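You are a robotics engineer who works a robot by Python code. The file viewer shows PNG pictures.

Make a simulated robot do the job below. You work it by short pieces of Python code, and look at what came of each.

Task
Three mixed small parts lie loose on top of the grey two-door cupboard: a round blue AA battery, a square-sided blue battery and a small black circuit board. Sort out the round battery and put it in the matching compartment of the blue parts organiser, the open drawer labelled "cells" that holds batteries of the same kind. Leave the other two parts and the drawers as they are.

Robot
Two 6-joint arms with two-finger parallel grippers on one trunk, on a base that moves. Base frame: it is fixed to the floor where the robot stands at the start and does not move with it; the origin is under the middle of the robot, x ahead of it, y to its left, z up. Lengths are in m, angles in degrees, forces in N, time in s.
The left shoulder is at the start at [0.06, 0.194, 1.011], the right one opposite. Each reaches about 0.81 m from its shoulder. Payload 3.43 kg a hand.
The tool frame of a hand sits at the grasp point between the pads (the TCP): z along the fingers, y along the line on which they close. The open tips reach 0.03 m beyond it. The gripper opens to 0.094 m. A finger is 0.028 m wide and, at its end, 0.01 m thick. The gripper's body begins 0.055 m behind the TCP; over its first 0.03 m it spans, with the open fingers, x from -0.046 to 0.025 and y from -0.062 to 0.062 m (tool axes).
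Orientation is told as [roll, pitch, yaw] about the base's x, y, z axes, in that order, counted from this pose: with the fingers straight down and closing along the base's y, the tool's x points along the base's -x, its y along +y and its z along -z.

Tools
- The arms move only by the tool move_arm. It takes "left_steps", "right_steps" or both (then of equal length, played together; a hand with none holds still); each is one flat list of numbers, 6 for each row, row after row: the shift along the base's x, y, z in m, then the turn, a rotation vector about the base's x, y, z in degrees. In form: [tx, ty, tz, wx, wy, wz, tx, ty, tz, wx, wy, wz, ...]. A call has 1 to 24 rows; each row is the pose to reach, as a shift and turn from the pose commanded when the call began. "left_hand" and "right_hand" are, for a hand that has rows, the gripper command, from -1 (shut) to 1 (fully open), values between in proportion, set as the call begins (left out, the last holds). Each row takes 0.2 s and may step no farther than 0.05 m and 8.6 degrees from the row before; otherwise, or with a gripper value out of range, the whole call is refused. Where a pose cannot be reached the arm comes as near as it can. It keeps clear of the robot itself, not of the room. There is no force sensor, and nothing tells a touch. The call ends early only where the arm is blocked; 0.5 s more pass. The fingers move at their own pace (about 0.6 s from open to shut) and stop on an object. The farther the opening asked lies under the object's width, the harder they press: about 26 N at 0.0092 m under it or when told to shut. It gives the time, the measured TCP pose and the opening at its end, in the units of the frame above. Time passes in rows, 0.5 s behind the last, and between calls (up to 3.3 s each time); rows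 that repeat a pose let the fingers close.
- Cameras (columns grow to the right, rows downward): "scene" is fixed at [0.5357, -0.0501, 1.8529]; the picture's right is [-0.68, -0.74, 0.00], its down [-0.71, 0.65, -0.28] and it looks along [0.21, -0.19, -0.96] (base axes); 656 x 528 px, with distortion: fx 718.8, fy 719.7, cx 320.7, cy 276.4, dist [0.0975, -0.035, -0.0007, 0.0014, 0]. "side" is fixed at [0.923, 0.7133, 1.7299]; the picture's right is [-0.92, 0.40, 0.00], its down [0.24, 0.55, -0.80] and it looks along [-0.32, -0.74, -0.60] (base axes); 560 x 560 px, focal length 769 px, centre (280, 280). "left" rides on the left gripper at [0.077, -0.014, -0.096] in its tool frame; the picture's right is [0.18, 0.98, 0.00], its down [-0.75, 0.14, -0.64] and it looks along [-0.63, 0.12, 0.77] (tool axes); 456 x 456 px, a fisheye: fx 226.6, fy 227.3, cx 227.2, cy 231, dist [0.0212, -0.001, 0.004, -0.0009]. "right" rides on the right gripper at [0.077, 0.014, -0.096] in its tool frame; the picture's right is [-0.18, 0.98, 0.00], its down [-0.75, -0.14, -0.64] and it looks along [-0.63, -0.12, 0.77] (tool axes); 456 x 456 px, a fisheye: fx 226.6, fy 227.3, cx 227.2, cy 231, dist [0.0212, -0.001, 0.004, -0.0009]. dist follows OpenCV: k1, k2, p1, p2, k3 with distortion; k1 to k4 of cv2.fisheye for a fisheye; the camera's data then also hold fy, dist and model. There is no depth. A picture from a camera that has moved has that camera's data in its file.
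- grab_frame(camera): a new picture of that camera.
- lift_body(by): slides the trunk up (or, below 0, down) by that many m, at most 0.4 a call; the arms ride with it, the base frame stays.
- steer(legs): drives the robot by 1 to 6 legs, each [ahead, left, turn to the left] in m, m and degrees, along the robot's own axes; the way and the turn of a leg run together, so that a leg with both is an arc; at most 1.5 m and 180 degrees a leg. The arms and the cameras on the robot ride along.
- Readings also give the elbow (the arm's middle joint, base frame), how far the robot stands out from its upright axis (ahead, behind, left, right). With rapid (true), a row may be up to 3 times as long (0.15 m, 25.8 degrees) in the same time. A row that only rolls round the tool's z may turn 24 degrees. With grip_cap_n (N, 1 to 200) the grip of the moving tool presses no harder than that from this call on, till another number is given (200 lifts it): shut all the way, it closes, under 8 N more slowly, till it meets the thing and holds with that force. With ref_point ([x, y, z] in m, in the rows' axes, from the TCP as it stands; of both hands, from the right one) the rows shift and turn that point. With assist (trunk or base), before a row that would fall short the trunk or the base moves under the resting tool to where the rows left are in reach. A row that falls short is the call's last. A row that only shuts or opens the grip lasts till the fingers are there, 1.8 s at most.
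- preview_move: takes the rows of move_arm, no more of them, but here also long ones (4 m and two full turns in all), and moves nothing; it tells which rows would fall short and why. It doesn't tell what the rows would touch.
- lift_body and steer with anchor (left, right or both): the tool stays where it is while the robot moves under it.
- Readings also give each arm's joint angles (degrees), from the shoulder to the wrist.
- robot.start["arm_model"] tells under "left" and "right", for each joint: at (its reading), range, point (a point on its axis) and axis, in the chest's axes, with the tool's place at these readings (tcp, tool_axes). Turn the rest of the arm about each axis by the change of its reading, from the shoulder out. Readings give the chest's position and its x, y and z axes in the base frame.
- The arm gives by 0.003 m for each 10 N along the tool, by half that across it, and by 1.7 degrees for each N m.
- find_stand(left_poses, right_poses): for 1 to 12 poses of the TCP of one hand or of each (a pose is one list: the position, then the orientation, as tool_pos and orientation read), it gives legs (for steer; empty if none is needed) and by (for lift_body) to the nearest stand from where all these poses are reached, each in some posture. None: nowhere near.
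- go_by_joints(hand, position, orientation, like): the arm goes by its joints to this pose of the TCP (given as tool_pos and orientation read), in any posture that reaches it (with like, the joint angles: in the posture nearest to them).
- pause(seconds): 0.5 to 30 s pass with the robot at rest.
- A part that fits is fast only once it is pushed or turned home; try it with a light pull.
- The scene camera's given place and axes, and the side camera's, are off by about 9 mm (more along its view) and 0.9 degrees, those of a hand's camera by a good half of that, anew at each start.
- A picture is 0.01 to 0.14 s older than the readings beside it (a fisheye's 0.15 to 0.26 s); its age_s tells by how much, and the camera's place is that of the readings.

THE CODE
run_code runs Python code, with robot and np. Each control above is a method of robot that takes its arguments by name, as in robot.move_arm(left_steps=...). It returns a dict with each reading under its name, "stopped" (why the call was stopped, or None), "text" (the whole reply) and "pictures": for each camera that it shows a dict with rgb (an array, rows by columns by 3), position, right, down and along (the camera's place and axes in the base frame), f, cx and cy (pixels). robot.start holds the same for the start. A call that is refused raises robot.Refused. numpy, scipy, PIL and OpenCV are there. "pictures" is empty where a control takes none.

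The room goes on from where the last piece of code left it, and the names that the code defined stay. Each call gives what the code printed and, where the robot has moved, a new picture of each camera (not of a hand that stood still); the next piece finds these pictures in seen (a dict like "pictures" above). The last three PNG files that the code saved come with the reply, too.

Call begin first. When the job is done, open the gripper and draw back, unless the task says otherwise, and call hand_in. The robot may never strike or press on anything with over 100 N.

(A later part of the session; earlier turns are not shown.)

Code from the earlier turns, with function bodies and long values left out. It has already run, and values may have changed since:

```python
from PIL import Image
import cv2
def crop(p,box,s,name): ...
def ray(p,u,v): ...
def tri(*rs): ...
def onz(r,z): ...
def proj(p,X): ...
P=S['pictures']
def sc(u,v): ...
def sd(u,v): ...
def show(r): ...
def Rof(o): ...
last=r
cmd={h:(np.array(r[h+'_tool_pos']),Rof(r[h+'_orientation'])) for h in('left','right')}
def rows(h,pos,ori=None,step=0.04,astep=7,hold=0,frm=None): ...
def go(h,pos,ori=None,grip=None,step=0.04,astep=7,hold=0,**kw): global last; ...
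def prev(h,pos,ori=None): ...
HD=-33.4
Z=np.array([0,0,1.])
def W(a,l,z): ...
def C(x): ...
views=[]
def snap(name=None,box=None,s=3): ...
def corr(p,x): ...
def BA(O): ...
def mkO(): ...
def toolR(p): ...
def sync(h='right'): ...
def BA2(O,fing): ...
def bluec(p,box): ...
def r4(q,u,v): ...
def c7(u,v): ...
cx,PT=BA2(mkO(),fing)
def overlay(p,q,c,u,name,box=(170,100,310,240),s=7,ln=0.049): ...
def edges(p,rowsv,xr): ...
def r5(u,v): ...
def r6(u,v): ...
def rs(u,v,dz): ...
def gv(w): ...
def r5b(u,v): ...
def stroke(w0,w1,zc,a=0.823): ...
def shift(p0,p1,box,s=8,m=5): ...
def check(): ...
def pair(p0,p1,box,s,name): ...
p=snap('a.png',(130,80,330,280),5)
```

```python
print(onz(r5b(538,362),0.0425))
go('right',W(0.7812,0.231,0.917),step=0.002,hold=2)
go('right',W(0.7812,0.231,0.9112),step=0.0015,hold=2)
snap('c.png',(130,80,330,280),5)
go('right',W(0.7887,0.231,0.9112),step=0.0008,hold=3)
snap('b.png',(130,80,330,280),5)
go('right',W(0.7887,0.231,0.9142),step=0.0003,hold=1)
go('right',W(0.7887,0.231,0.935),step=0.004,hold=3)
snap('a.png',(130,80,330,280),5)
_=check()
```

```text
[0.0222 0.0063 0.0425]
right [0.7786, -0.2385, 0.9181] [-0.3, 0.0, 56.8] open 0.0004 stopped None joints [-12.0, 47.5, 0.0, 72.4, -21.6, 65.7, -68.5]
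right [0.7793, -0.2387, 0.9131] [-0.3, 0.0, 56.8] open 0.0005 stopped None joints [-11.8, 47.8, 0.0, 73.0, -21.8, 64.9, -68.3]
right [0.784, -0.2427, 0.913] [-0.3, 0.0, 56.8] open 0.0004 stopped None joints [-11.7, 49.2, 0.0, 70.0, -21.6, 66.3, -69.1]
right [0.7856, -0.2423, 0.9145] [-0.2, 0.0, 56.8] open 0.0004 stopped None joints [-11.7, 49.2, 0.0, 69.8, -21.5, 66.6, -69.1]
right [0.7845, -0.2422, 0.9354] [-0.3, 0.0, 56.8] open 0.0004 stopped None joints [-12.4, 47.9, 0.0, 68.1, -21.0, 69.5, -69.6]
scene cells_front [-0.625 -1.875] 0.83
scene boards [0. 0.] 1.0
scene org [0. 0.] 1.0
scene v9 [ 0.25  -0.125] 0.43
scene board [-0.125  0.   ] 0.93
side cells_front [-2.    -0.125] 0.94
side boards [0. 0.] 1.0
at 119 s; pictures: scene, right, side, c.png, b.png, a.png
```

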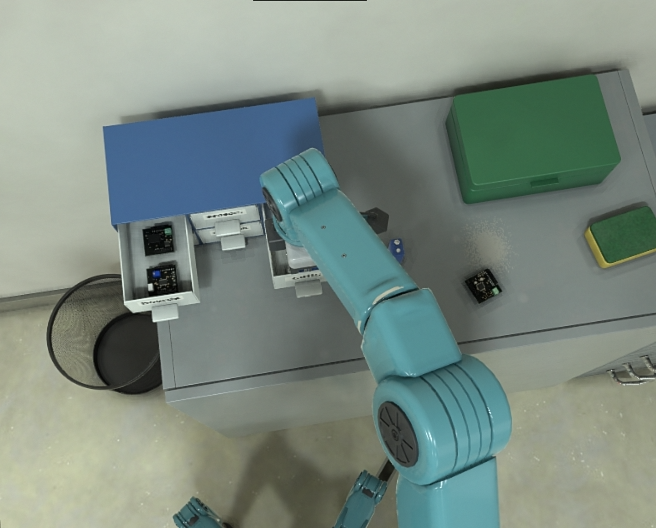

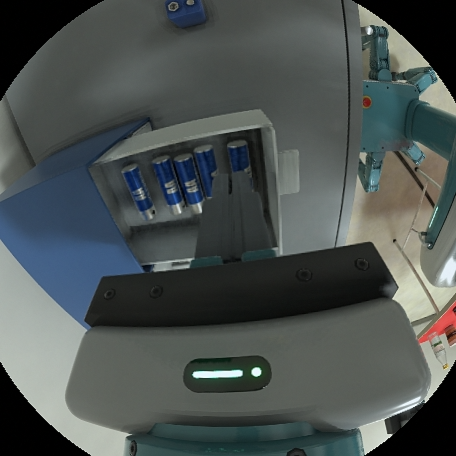

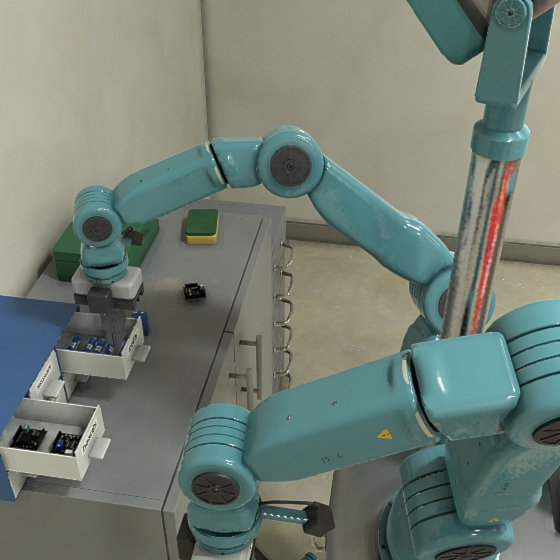

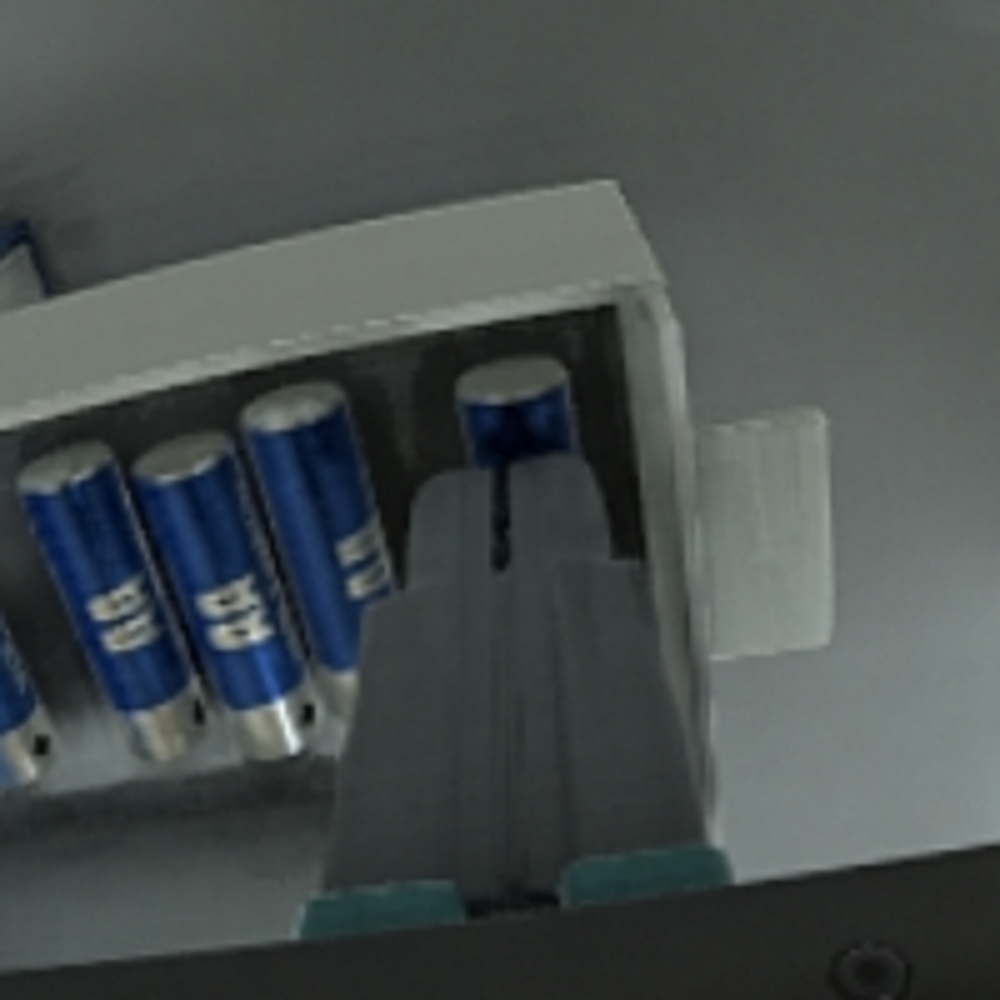

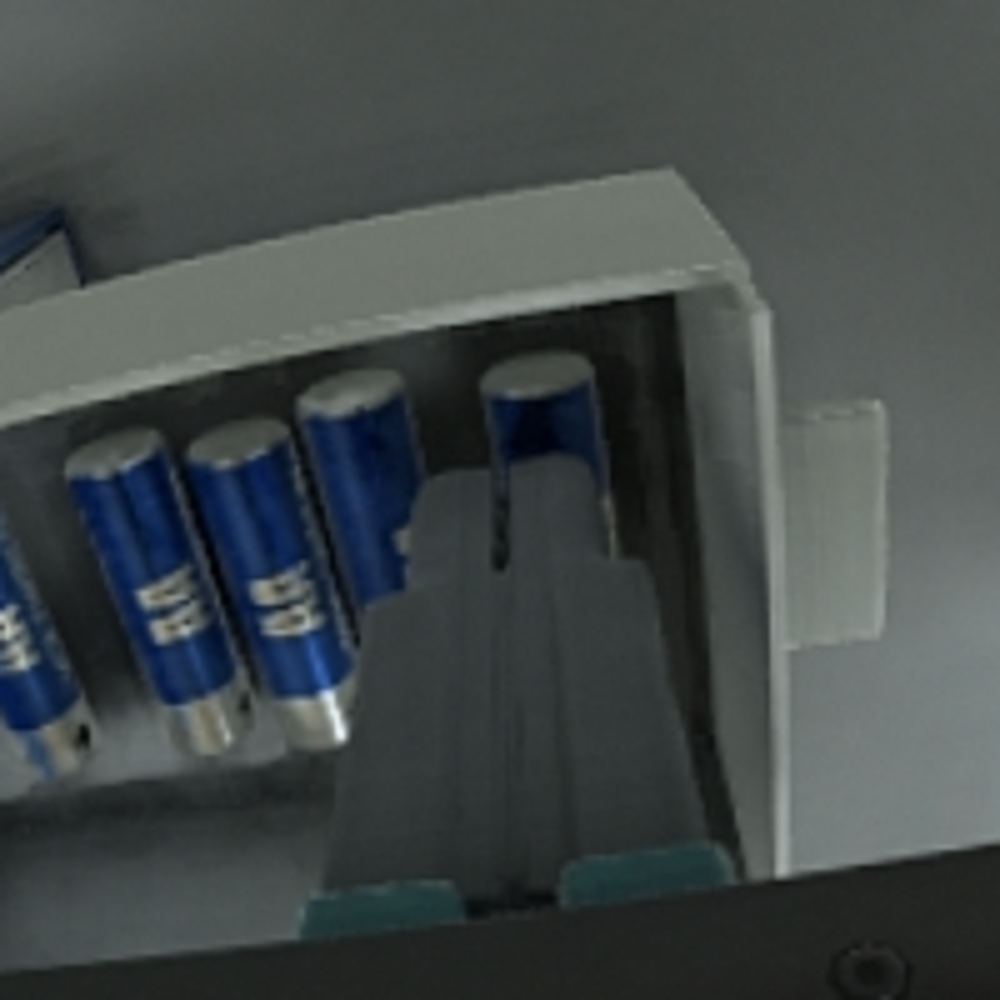

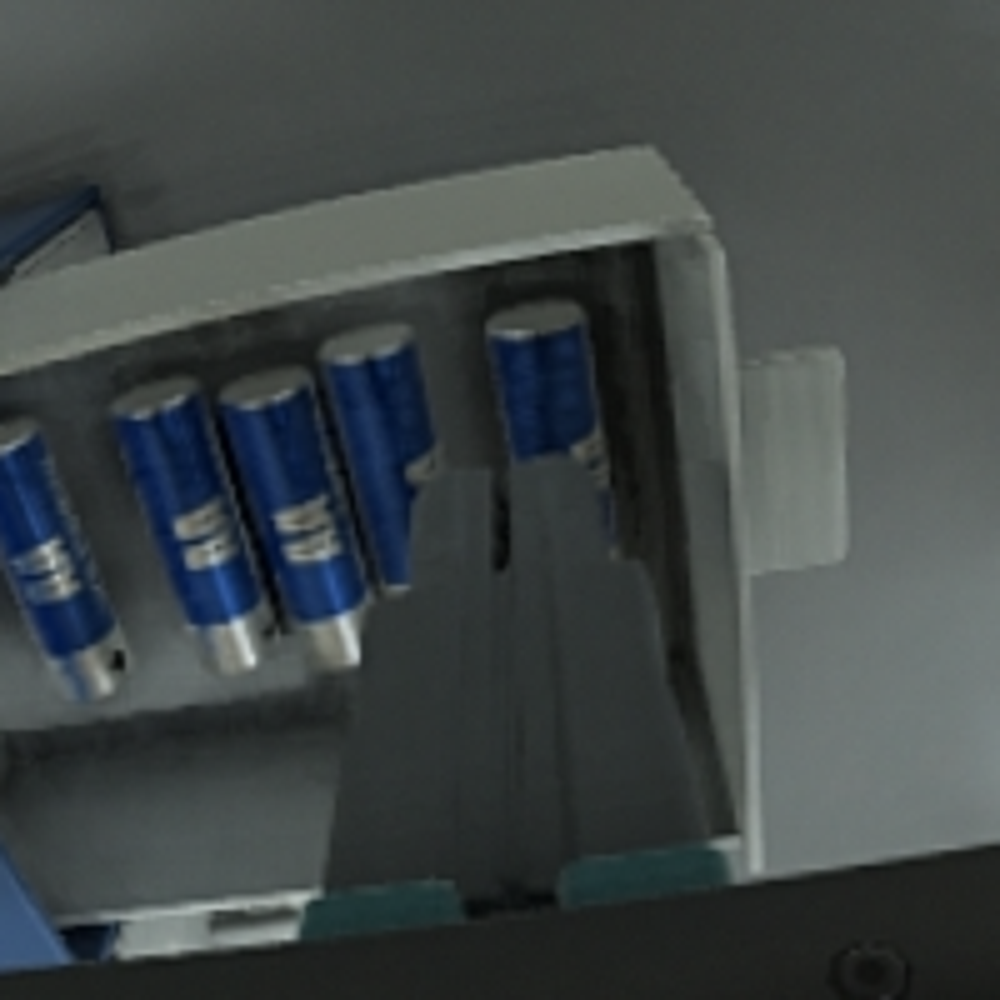

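```python
print([onz(r5b(*uv),0.059)[:2] for uv in [(157,398),(265,388),(367,342),(536,318)]])
go('right',W(0.8018,0.231,0.919),step=0.004,hold=2)
go('right',W(0.8018,0.231,0.9112),step=0.0015,hold=2)
snap('c.png',(130,80,330,280),5)
go('right',W(0.8058,0.231,0.9112),step=0.0006,hold=3)
snap('b.png',(130,80,330,280),5)
go('right',W(0.8058,0.231,0.9142),step=0.0003,hold=1)
go('right',W(0.8058,0.231,0.935),step=0.004,hold=3)
snap('a.png',(130,80,330,280),5)
_=check()
```

```text
[array([ 0.0226, -0.0515]), array([ 0.0203, -0.0346]), array([ 0.024 , -0.0179]), array([0.023 , 0.0068])]
right [0.7955, -0.2493, 0.9198] [-0.2, 0.0, 56.8] open 0.0004 stopped None joints [-11.6, 51.3, 0.0, 64.6, -21.1, 69.4, -70.5]
right [0.7967, -0.25, 0.9136] [-0.3, -0.1, 56.7] open 0.0005 stopped None joints [-11.4, 51.9, 0.0, 64.8, -21.3, 68.5, -70.3]
right [0.7989, -0.2519, 0.9124] [-0.3, -0.2, 56.7] open 0.0003 stopped None joints [-11.3, 52.5, 0.0, 63.4, -21.1, 69.2, -70.7]
right [0.7992, -0.2521, 0.9145] [-0.2, 0.1, 56.8] open 0.0003 stopped None joints [-11.4, 52.5, 0.0, 63.1, -21.1, 69.5, -70.8]
right [0.8011, -0.2516, 0.9342] [-0.1, 0.1, 56.8] open 0.0003 stopped None joints [-12.1, 51.7, 0.0, 60.8, -20.6, 72.8, -71.3]
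scene cells_front [-0.625 -1.875] 0.82
scene boards [0. 0.] 1.0
scene org [0. 0.] 1.0
scene v9 [ 0.25  -0.125] 0.44
scene board [-0.125  0.   ] 0.93
side cells_front [-2.    -0.125] 0.94
side boards [0. 0.] 1.0
at 129 s; pictures: scene, right, side, c.png, b.png, a.png
```

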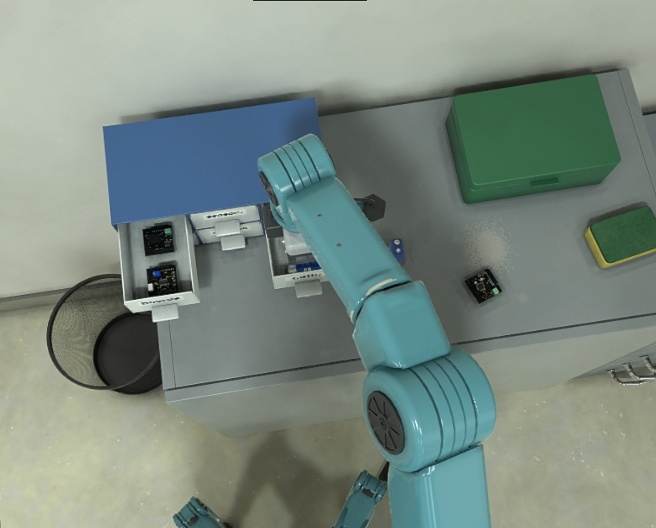

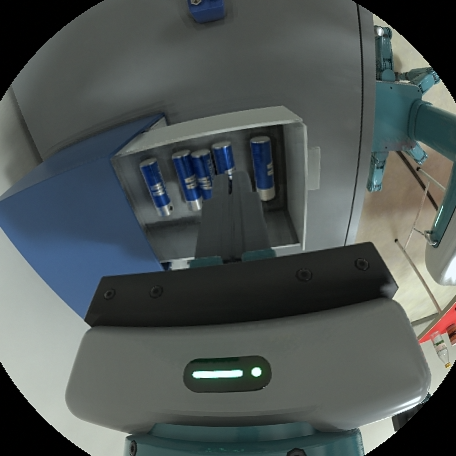

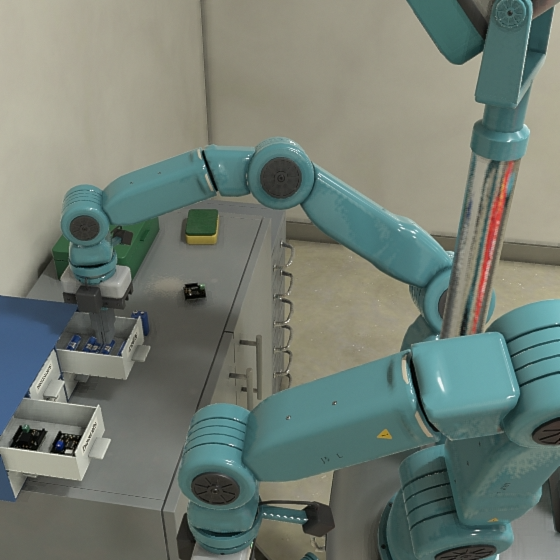

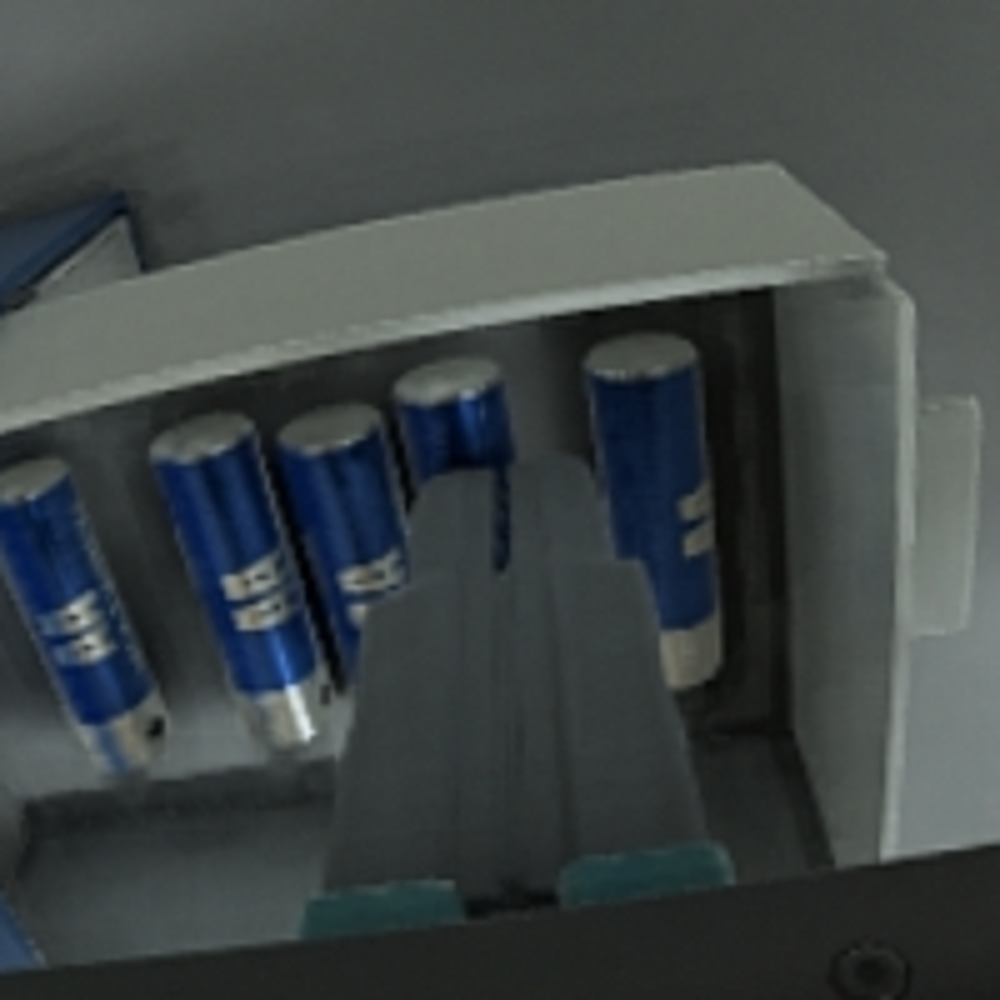

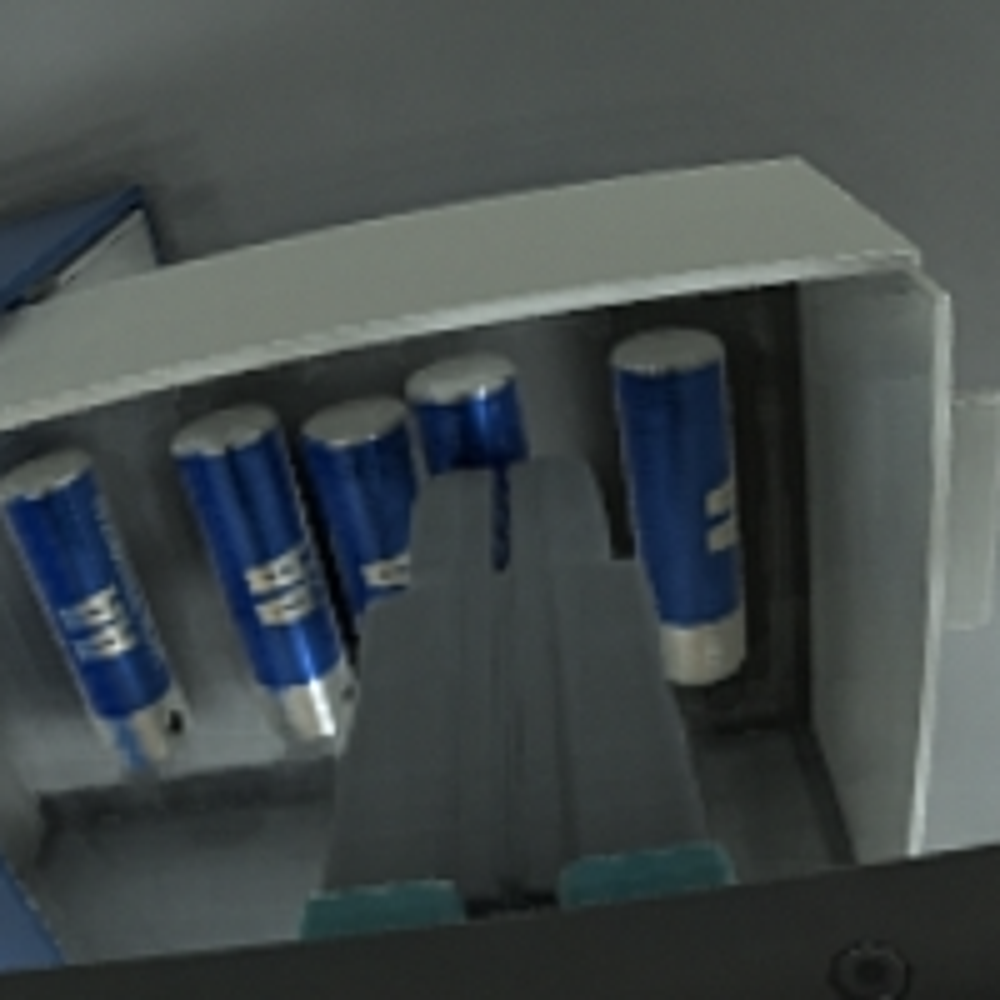

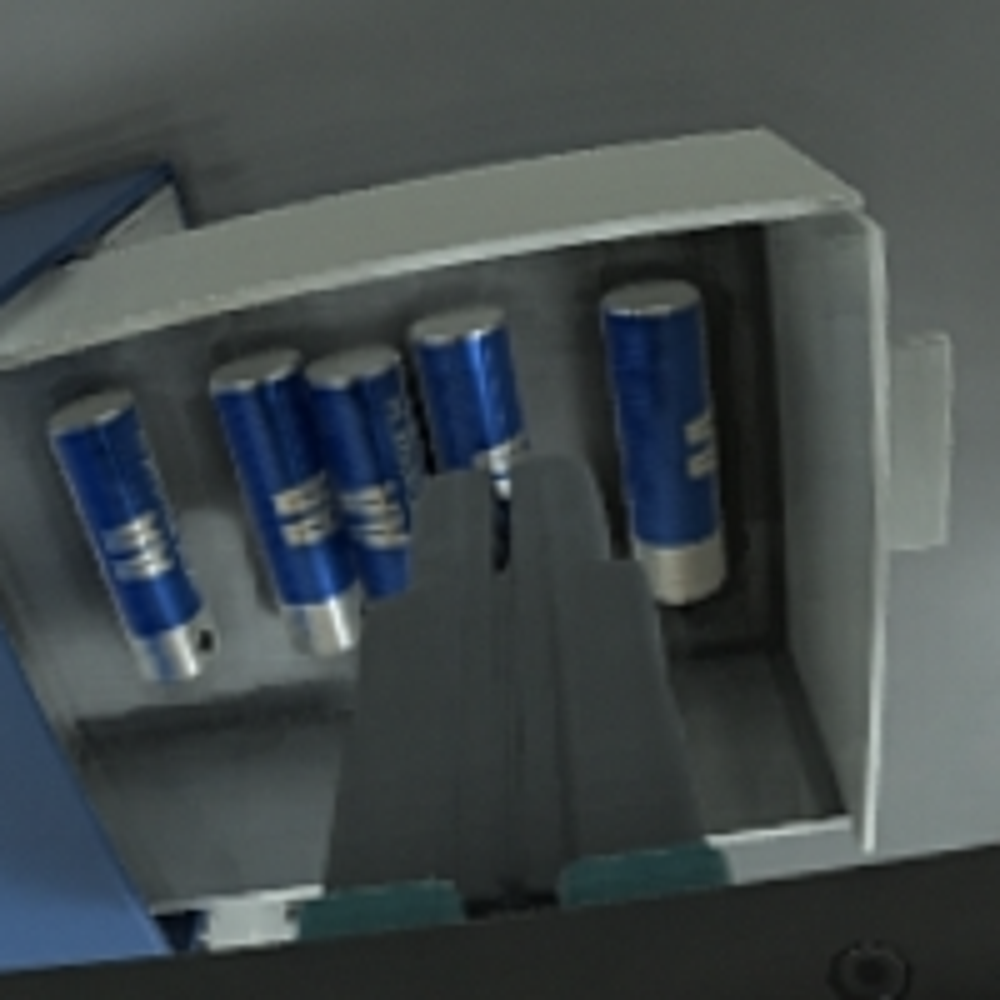

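```python
def dshift():
    sd_=robot.grab_frame(camera='side')['pictures']['side']
    return shift(P['side'],sd_,(110,360,138,384))
go('right',W(0.777,0.231,0.935),step=0.004,hold=2)
print(dshift())
a=0.777
for i in range(12):
    a-=0.0008
    go('right',W(a,0.231,0.935),step=0.0004,hold=1)
    s_=dshift();print(round(a,4),s_)
    if s_[0][0]>=-0.4: break
snap('a.png',(130,80,330,280),5)
_=check()
```

```text
right [0.7755, -0.2365, 0.9355] [-0.2, 0.1, 56.8] open 0.0003 stopped None joints [-12.8, 45.5, 0.0, 72.7, -21.3, 67.6, -68.4]
(array([-2.   , -0.125]), 0.94)
right [0.7758, -0.2358, 0.9353] [-0.1, 0.1, 56.8] open 0.0003 stopped None joints [-12.8, 45.6, 0.0, 72.8, -21.3, 67.5, -68.4]
0.7762 (array([-2.   , -0.125]), 0.94)
right [0.773, -0.2355, 0.9341] [-0.1, 0.1, 56.8] open 0.0003 stopped None joints [-12.7, 45.3, 0.0, 73.4, -21.3, 67.2, -68.4]
0.7754 (array([-2.   , -0.125]), 0.94)
right [0.7729, -0.2343, 0.9351] [-0.2, 0.1, 56.8] open 0.0003 stopped None joints [-12.9, 45.1, 0.0, 73.5, -21.3, 67.2, -68.2]
0.7746 (array([-2.   , -0.125]), 0.94)
right [0.7729, -0.2345, 0.935] [-0.2, 0.1, 56.8] open 0.0003 stopped None joints [-12.9, 45.1, 0.0, 73.5, -21.3, 67.2, -68.2]
0.7738 (array([-2.   , -0.125]), 0.94)
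right [0.7726, -0.2344, 0.9352] [-0.2, 0.1, 56.8] open 0.0004 stopped None joints [-12.8, 44.9, 0.0, 74.0, -21.3, 67.0, -68.2]
0.773 (array([-1.875, -0.125]), 0.94)
right [0.7729, -0.2338, 0.9351] [-0.2, 0.1, 56.8] open 0.0004 stopped None joints [-12.8, 44.8, 0.0, 74.4, -21.4, 66.8, -68.1]
0.7722 (array([-1.125, -0.125]), 0.94)
right [0.7714, -0.233, 0.9343] [-0.2, 0.1, 56.8] open 0.0004 stopped None joints [-12.9, 44.6, 0.0, 74.7, -21.4, 66.6, -68.0]
0.7714 (array([-0.625,  0.   ]), 0.94)
right [0.7702, -0.2317, 0.9344] [-0.2, 0.1, 56.8] open 0.0004 stopped None joints [-12.9, 44.4, 0.0, 75.0, -21.4, 66.5, -67.9]
0.7706 (array([-0.125,  0.   ]), 0.95)
scene cells_front [-0.375 -0.25 ] 0.76
scene boards [0. 0.] 1.0
scene org [0. 0.] 1.0
scene v9 [0.25 0.  ] 0.36
scene board [-0.125  0.   ] 0.94
side cells_front [-0.125  0.   ] 0.95
side boards [0. 0.] 1.0
at 138 s; pictures: scene, right, side, a.png
```

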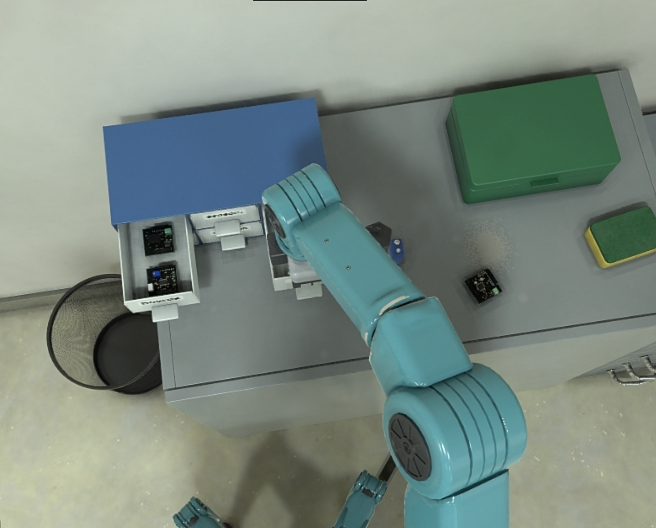

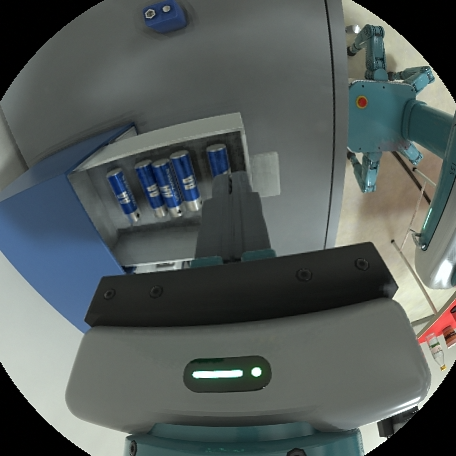

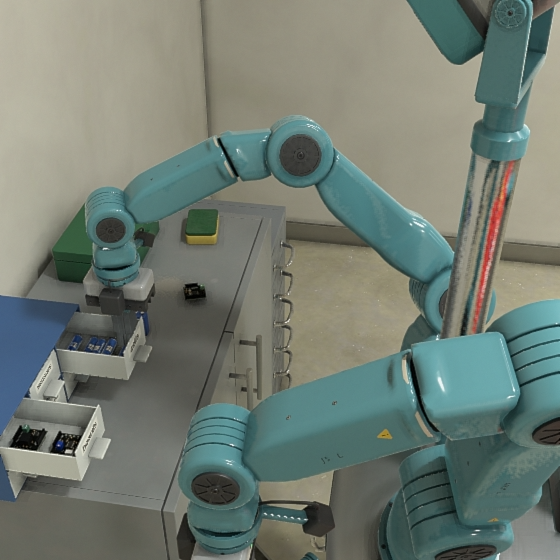

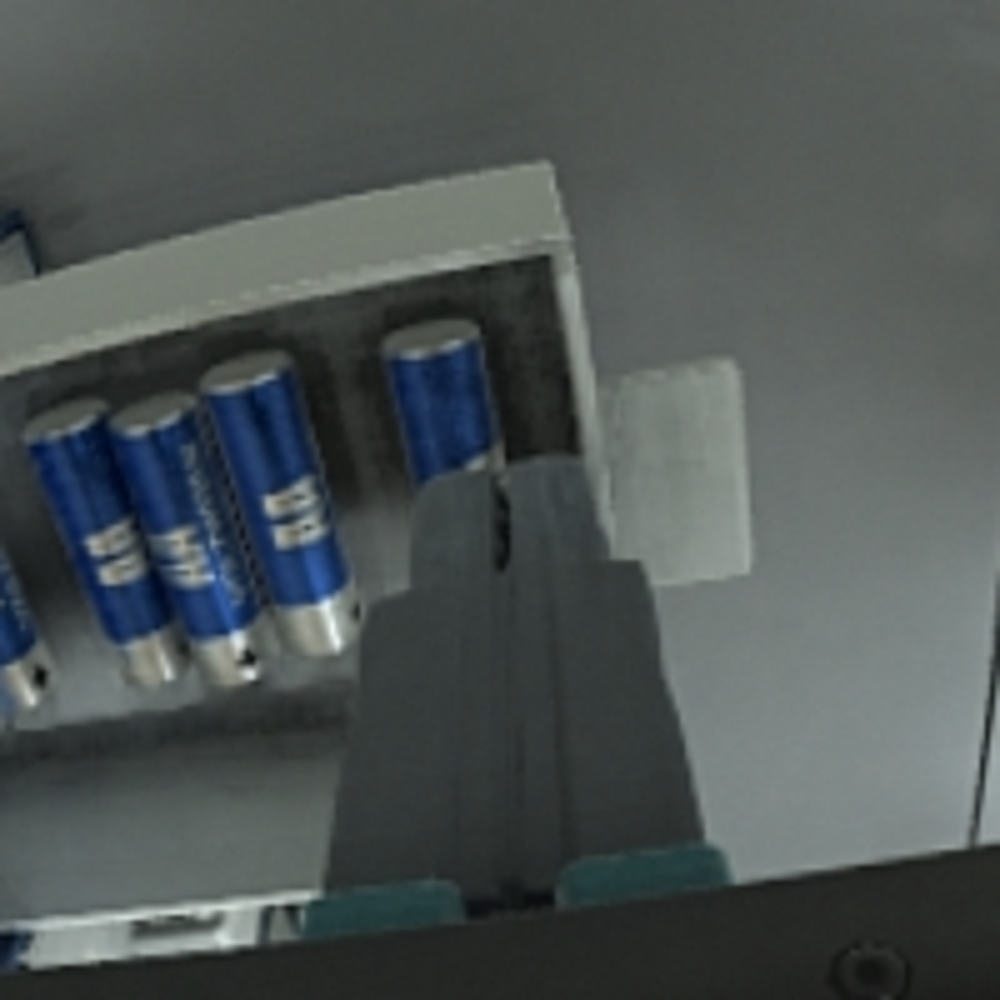

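```python
go('right',W(0.782,0.231,0.935),step=0.002,hold=1)
go('right',W(0.785,0.231,1.0),step=0.01,hold=1)
sync()
go('right',views[2]['tcp'],grip=1,step=0.02,hold=6,grip_cap_n=200)
robot.pause(seconds=2)
p=snap()
pair(views[2],p,(120,60,270,150),8,'a.png')
```

```text
right [0.7784, -0.2388, 0.936] [-0.1, 0.1, 56.8] open 0.0004 stopped None joints [-12.6, 46.5, 0.0, 70.9, -21.1, 68.4, -69.0]
right [0.7815, -0.2414, 0.9992] [-0.1, 0.1, 56.8] open 0.0004 stopped None joints [-14.9, 45.1, 0.0, 60.8, -19.7, 79.8, -71.1]
right [0.8121, -0.1948, 1.0122] [-0.2, 0.1, 56.8] open 0.0935 stopped None joints [-20.4, 49.5, 0.0, 53.8, -18.9, 84.1, -66.8]
at 145 s; pictures: scene, right, side, a.png
```

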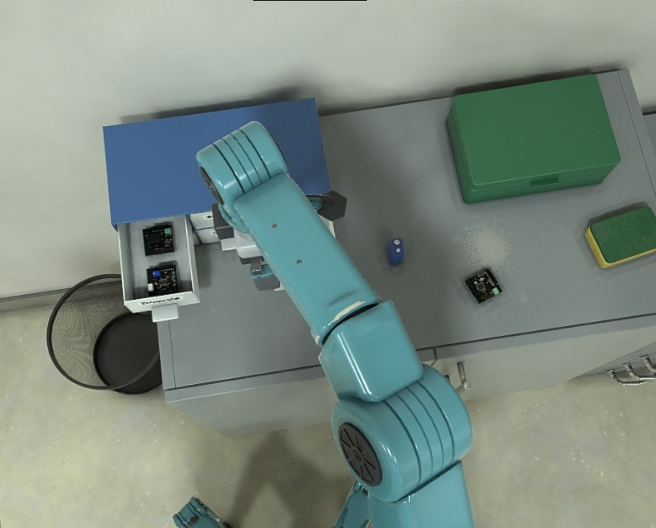

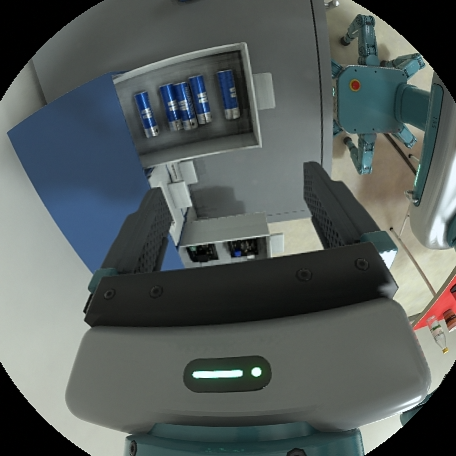

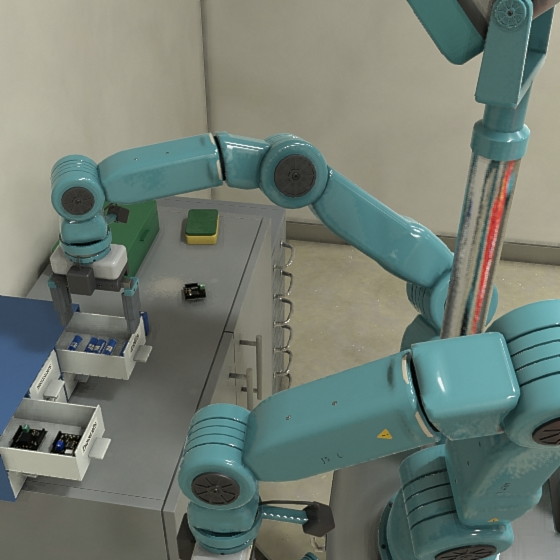

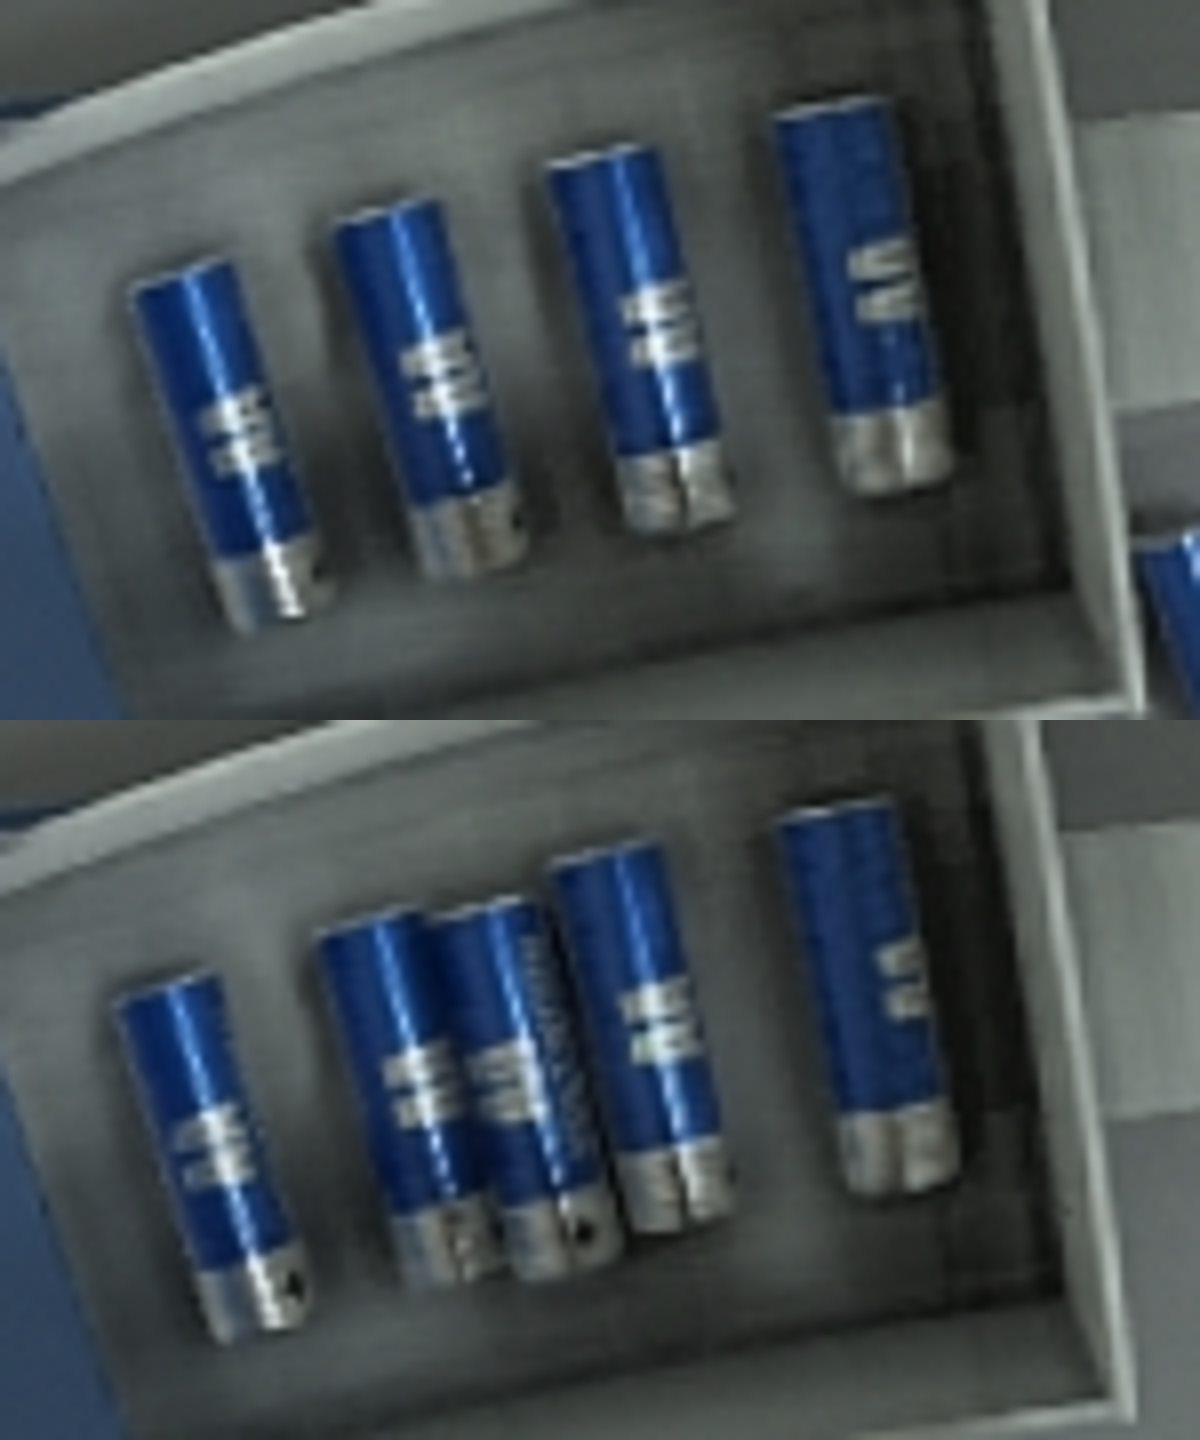

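```python
def unwrap(p,n_uv,p_uv):
    q=corr(p,cx);zc=0.876
    n=onz(ray(q,120+n_uv[0]/8-.5,60+n_uv[1]/8-.5),zc);e=onz(ray(q,120+p_uv[0]/8-.5,60+p_uv[1]/8-.5),zc)
    uu=(e-n)/np.linalg.norm(e-n);vv=-np.cross(uu,Z)
    th=np.radians(np.arange(-90,91,1.));ss=np.arange(0.0,0.05,0.0002)
    X=n+ss[:,None,None]*uu+0.00725*(np.cos(th)[None,:,None]*Z+np.sin(th)[None,:,None]*vv)
    uv=proj(q,X.reshape(-1,3)).reshape(len(ss),len(th),2).astype(np.float32)
    im=cv2.remap(p['rgb'],uv[...,0],uv[...,1],cv2.INTER_CUBIC)
    return im,C((n+e)/2)
bef=[((182,277),(280,618)),((389,213),(474,570)),((604,158),(680,528)),((831,110),(896,488))]
aft=[((167,992-720),(260,1332-720)),((371,923-720),(452,1280-720)),((607,855-720),(680,1225-720)),((834,812-720),(901,1190-720))]
rowsI=[]
for pp_,ls in((views[2],bef),(p,aft)):
    r_=[]
    for a_,b_ in ls:
        im,c_=unwrap(pp_,a_,b_);print(c_);im=im.copy()
        for k in range(0,181,30): im[:12,k]=255
        r_.append(im)
    rowsI.append(np.hstack(r_))
Image.fromarray(np.vstack(rowsI)).resize((181*8,1000),Image.BICUBIC).save('a.png')
```

```text
[0.8662 0.2325 0.876 ]
[0.8379 0.2327 0.876 ]
[0.81   0.2331 0.876 ]
[0.7818 0.2331 0.876 ]
[0.8688 0.2347 0.876 ]
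[0.8404 0.2343 0.876 ]
[0.8094 0.2337 0.876 ]
[0.781  0.2343 0.876 ]
at 145 s; pictures: a.png
```

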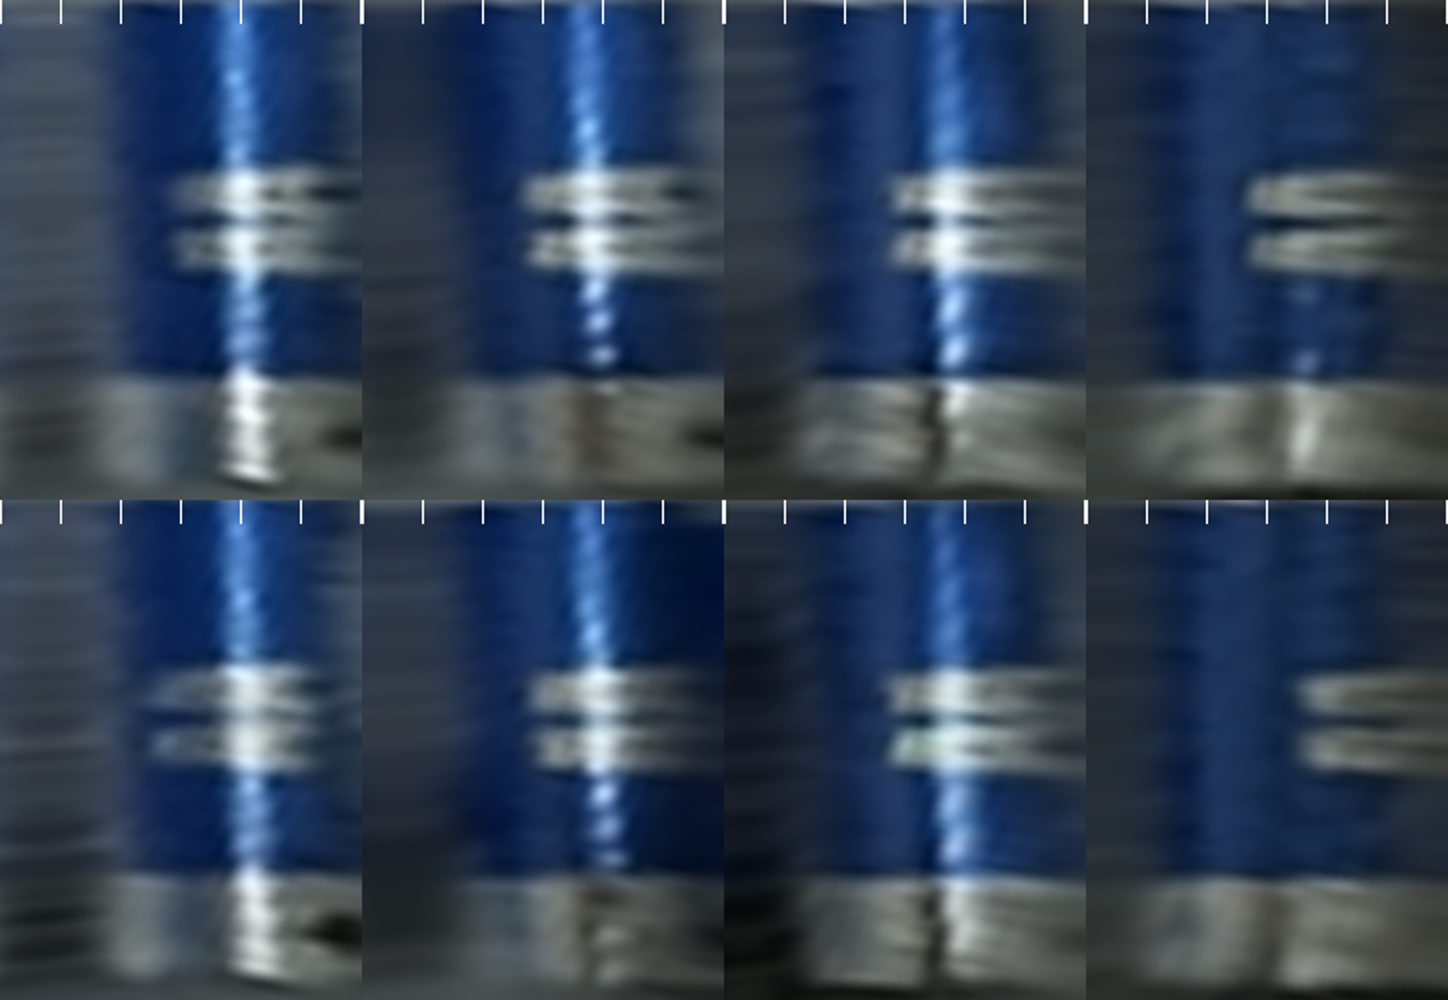

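```python
sync()
go('right',W(0.7835,0.231,0.99),grip=-1,step=0.02,hold=6)
go('right',W(0.7835,0.231,0.919),step=0.006,hold=2)
snap('c.png',(130,80,330,280),5)
print(C(np.array(last['right_tool_pos'])))
```

```text
right [0.7808, -0.2416, 0.9903] [-0.1, 0.1, 56.8] open 0.0002 stopped None joints [-14.4, 45.1, 0.0, 62.7, -19.9, 77.9, -70.8]
right [0.7801, -0.2407, 0.9203] [-0.1, 0.1, 56.8] open 0.0002 stopped None joints [-12.0, 47.8, 0.0, 71.5, -21.5, 66.4, -68.7]
[0.7838 0.2285 0.9203]
at 150 s; pictures: scene, right, side, c.png
```

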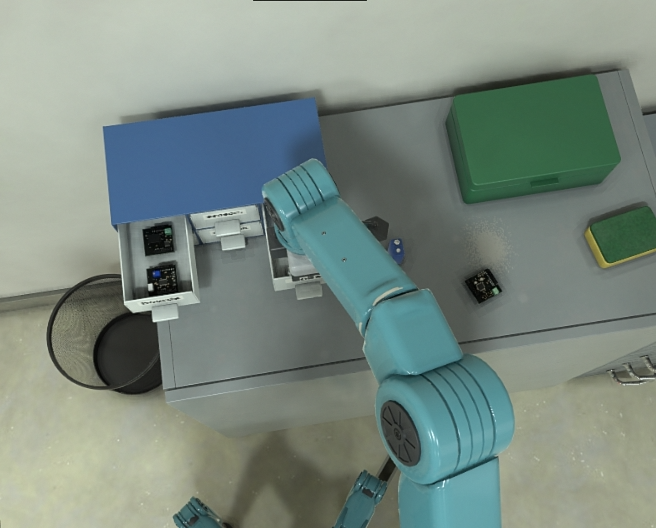

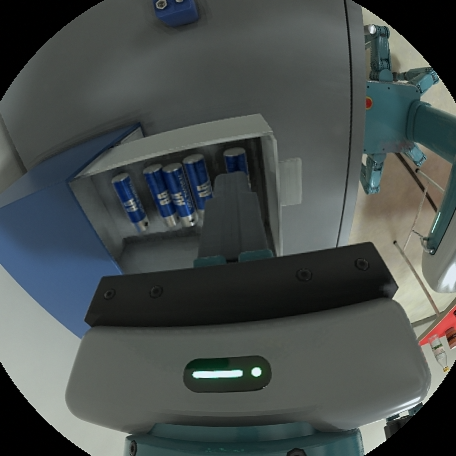

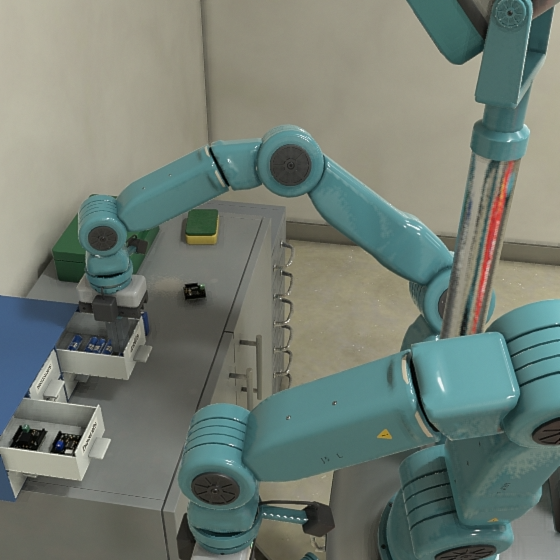

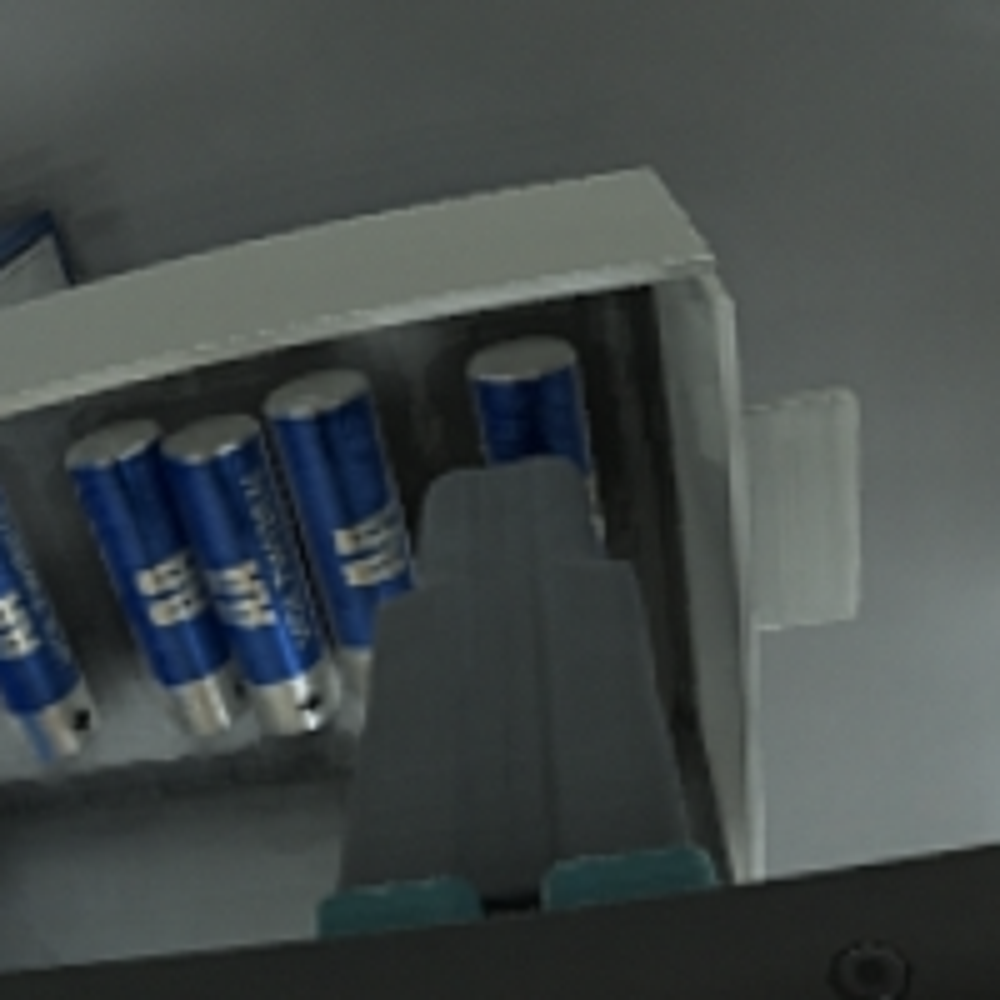

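```python
go('right',W(0.7818,0.231,0.917),step=0.002,hold=2)
go('right',W(0.7818,0.231,0.9108),step=0.0015,hold=2)
go('right',W(0.7865,0.231,0.9108),step=0.0006,hold=3)
go('right',W(0.7865,0.231,0.9138),step=0.0003,hold=1)
go('right',W(0.7865,0.231,1.0),step=0.008,hold=1)
sync()
go('right',views[2]['tcp'],grip=1,step=0.02,hold=6)
robot.pause(seconds=2)
p=snap()
pair(views[2],p,(120,60,270,150),8,'a.png')
```

```text
right [0.7796, -0.2397, 0.9161] [-0.1, 0.1, 56.8] open 0.0002 stopped None joints [-11.9, 47.8, 0.0, 72.2, -21.6, 65.7, -68.5]
right [0.7811, -0.2389, 0.9127] [-0.2, 0.1, 56.8] open 0.0002 stopped None joints [-11.8, 48.0, 0.0, 72.5, -21.8, 65.1, -68.4]
right [0.7842, -0.2412, 0.913] [-0.2, 0.1, 56.8] open 0.0002 stopped None joints [-11.8, 48.8, 0.0, 70.9, -21.6, 65.9, -68.8]
right [0.7836, -0.2439, 0.9136] [-0.1, 0.1, 56.8] open 0.0002 stopped None joints [-11.6, 48.8, 0.0, 70.5, -21.6, 66.2, -69.0]
right [0.7834, -0.2416, 1.0009] [-0.2, 0.1, 56.8] open 0.0002 stopped None joints [-14.9, 45.3, 0.0, 60.2, -19.7, 80.2, -71.2]
right [0.8115, -0.1967, 1.0106] [-0.1, 0.1, 56.8] open 0.0934 stopped None joints [-20.3, 49.6, 0.0, 53.9, -19.0, 83.9, -66.8]
at 164 s; pictures: scene, right, side, a.png
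```

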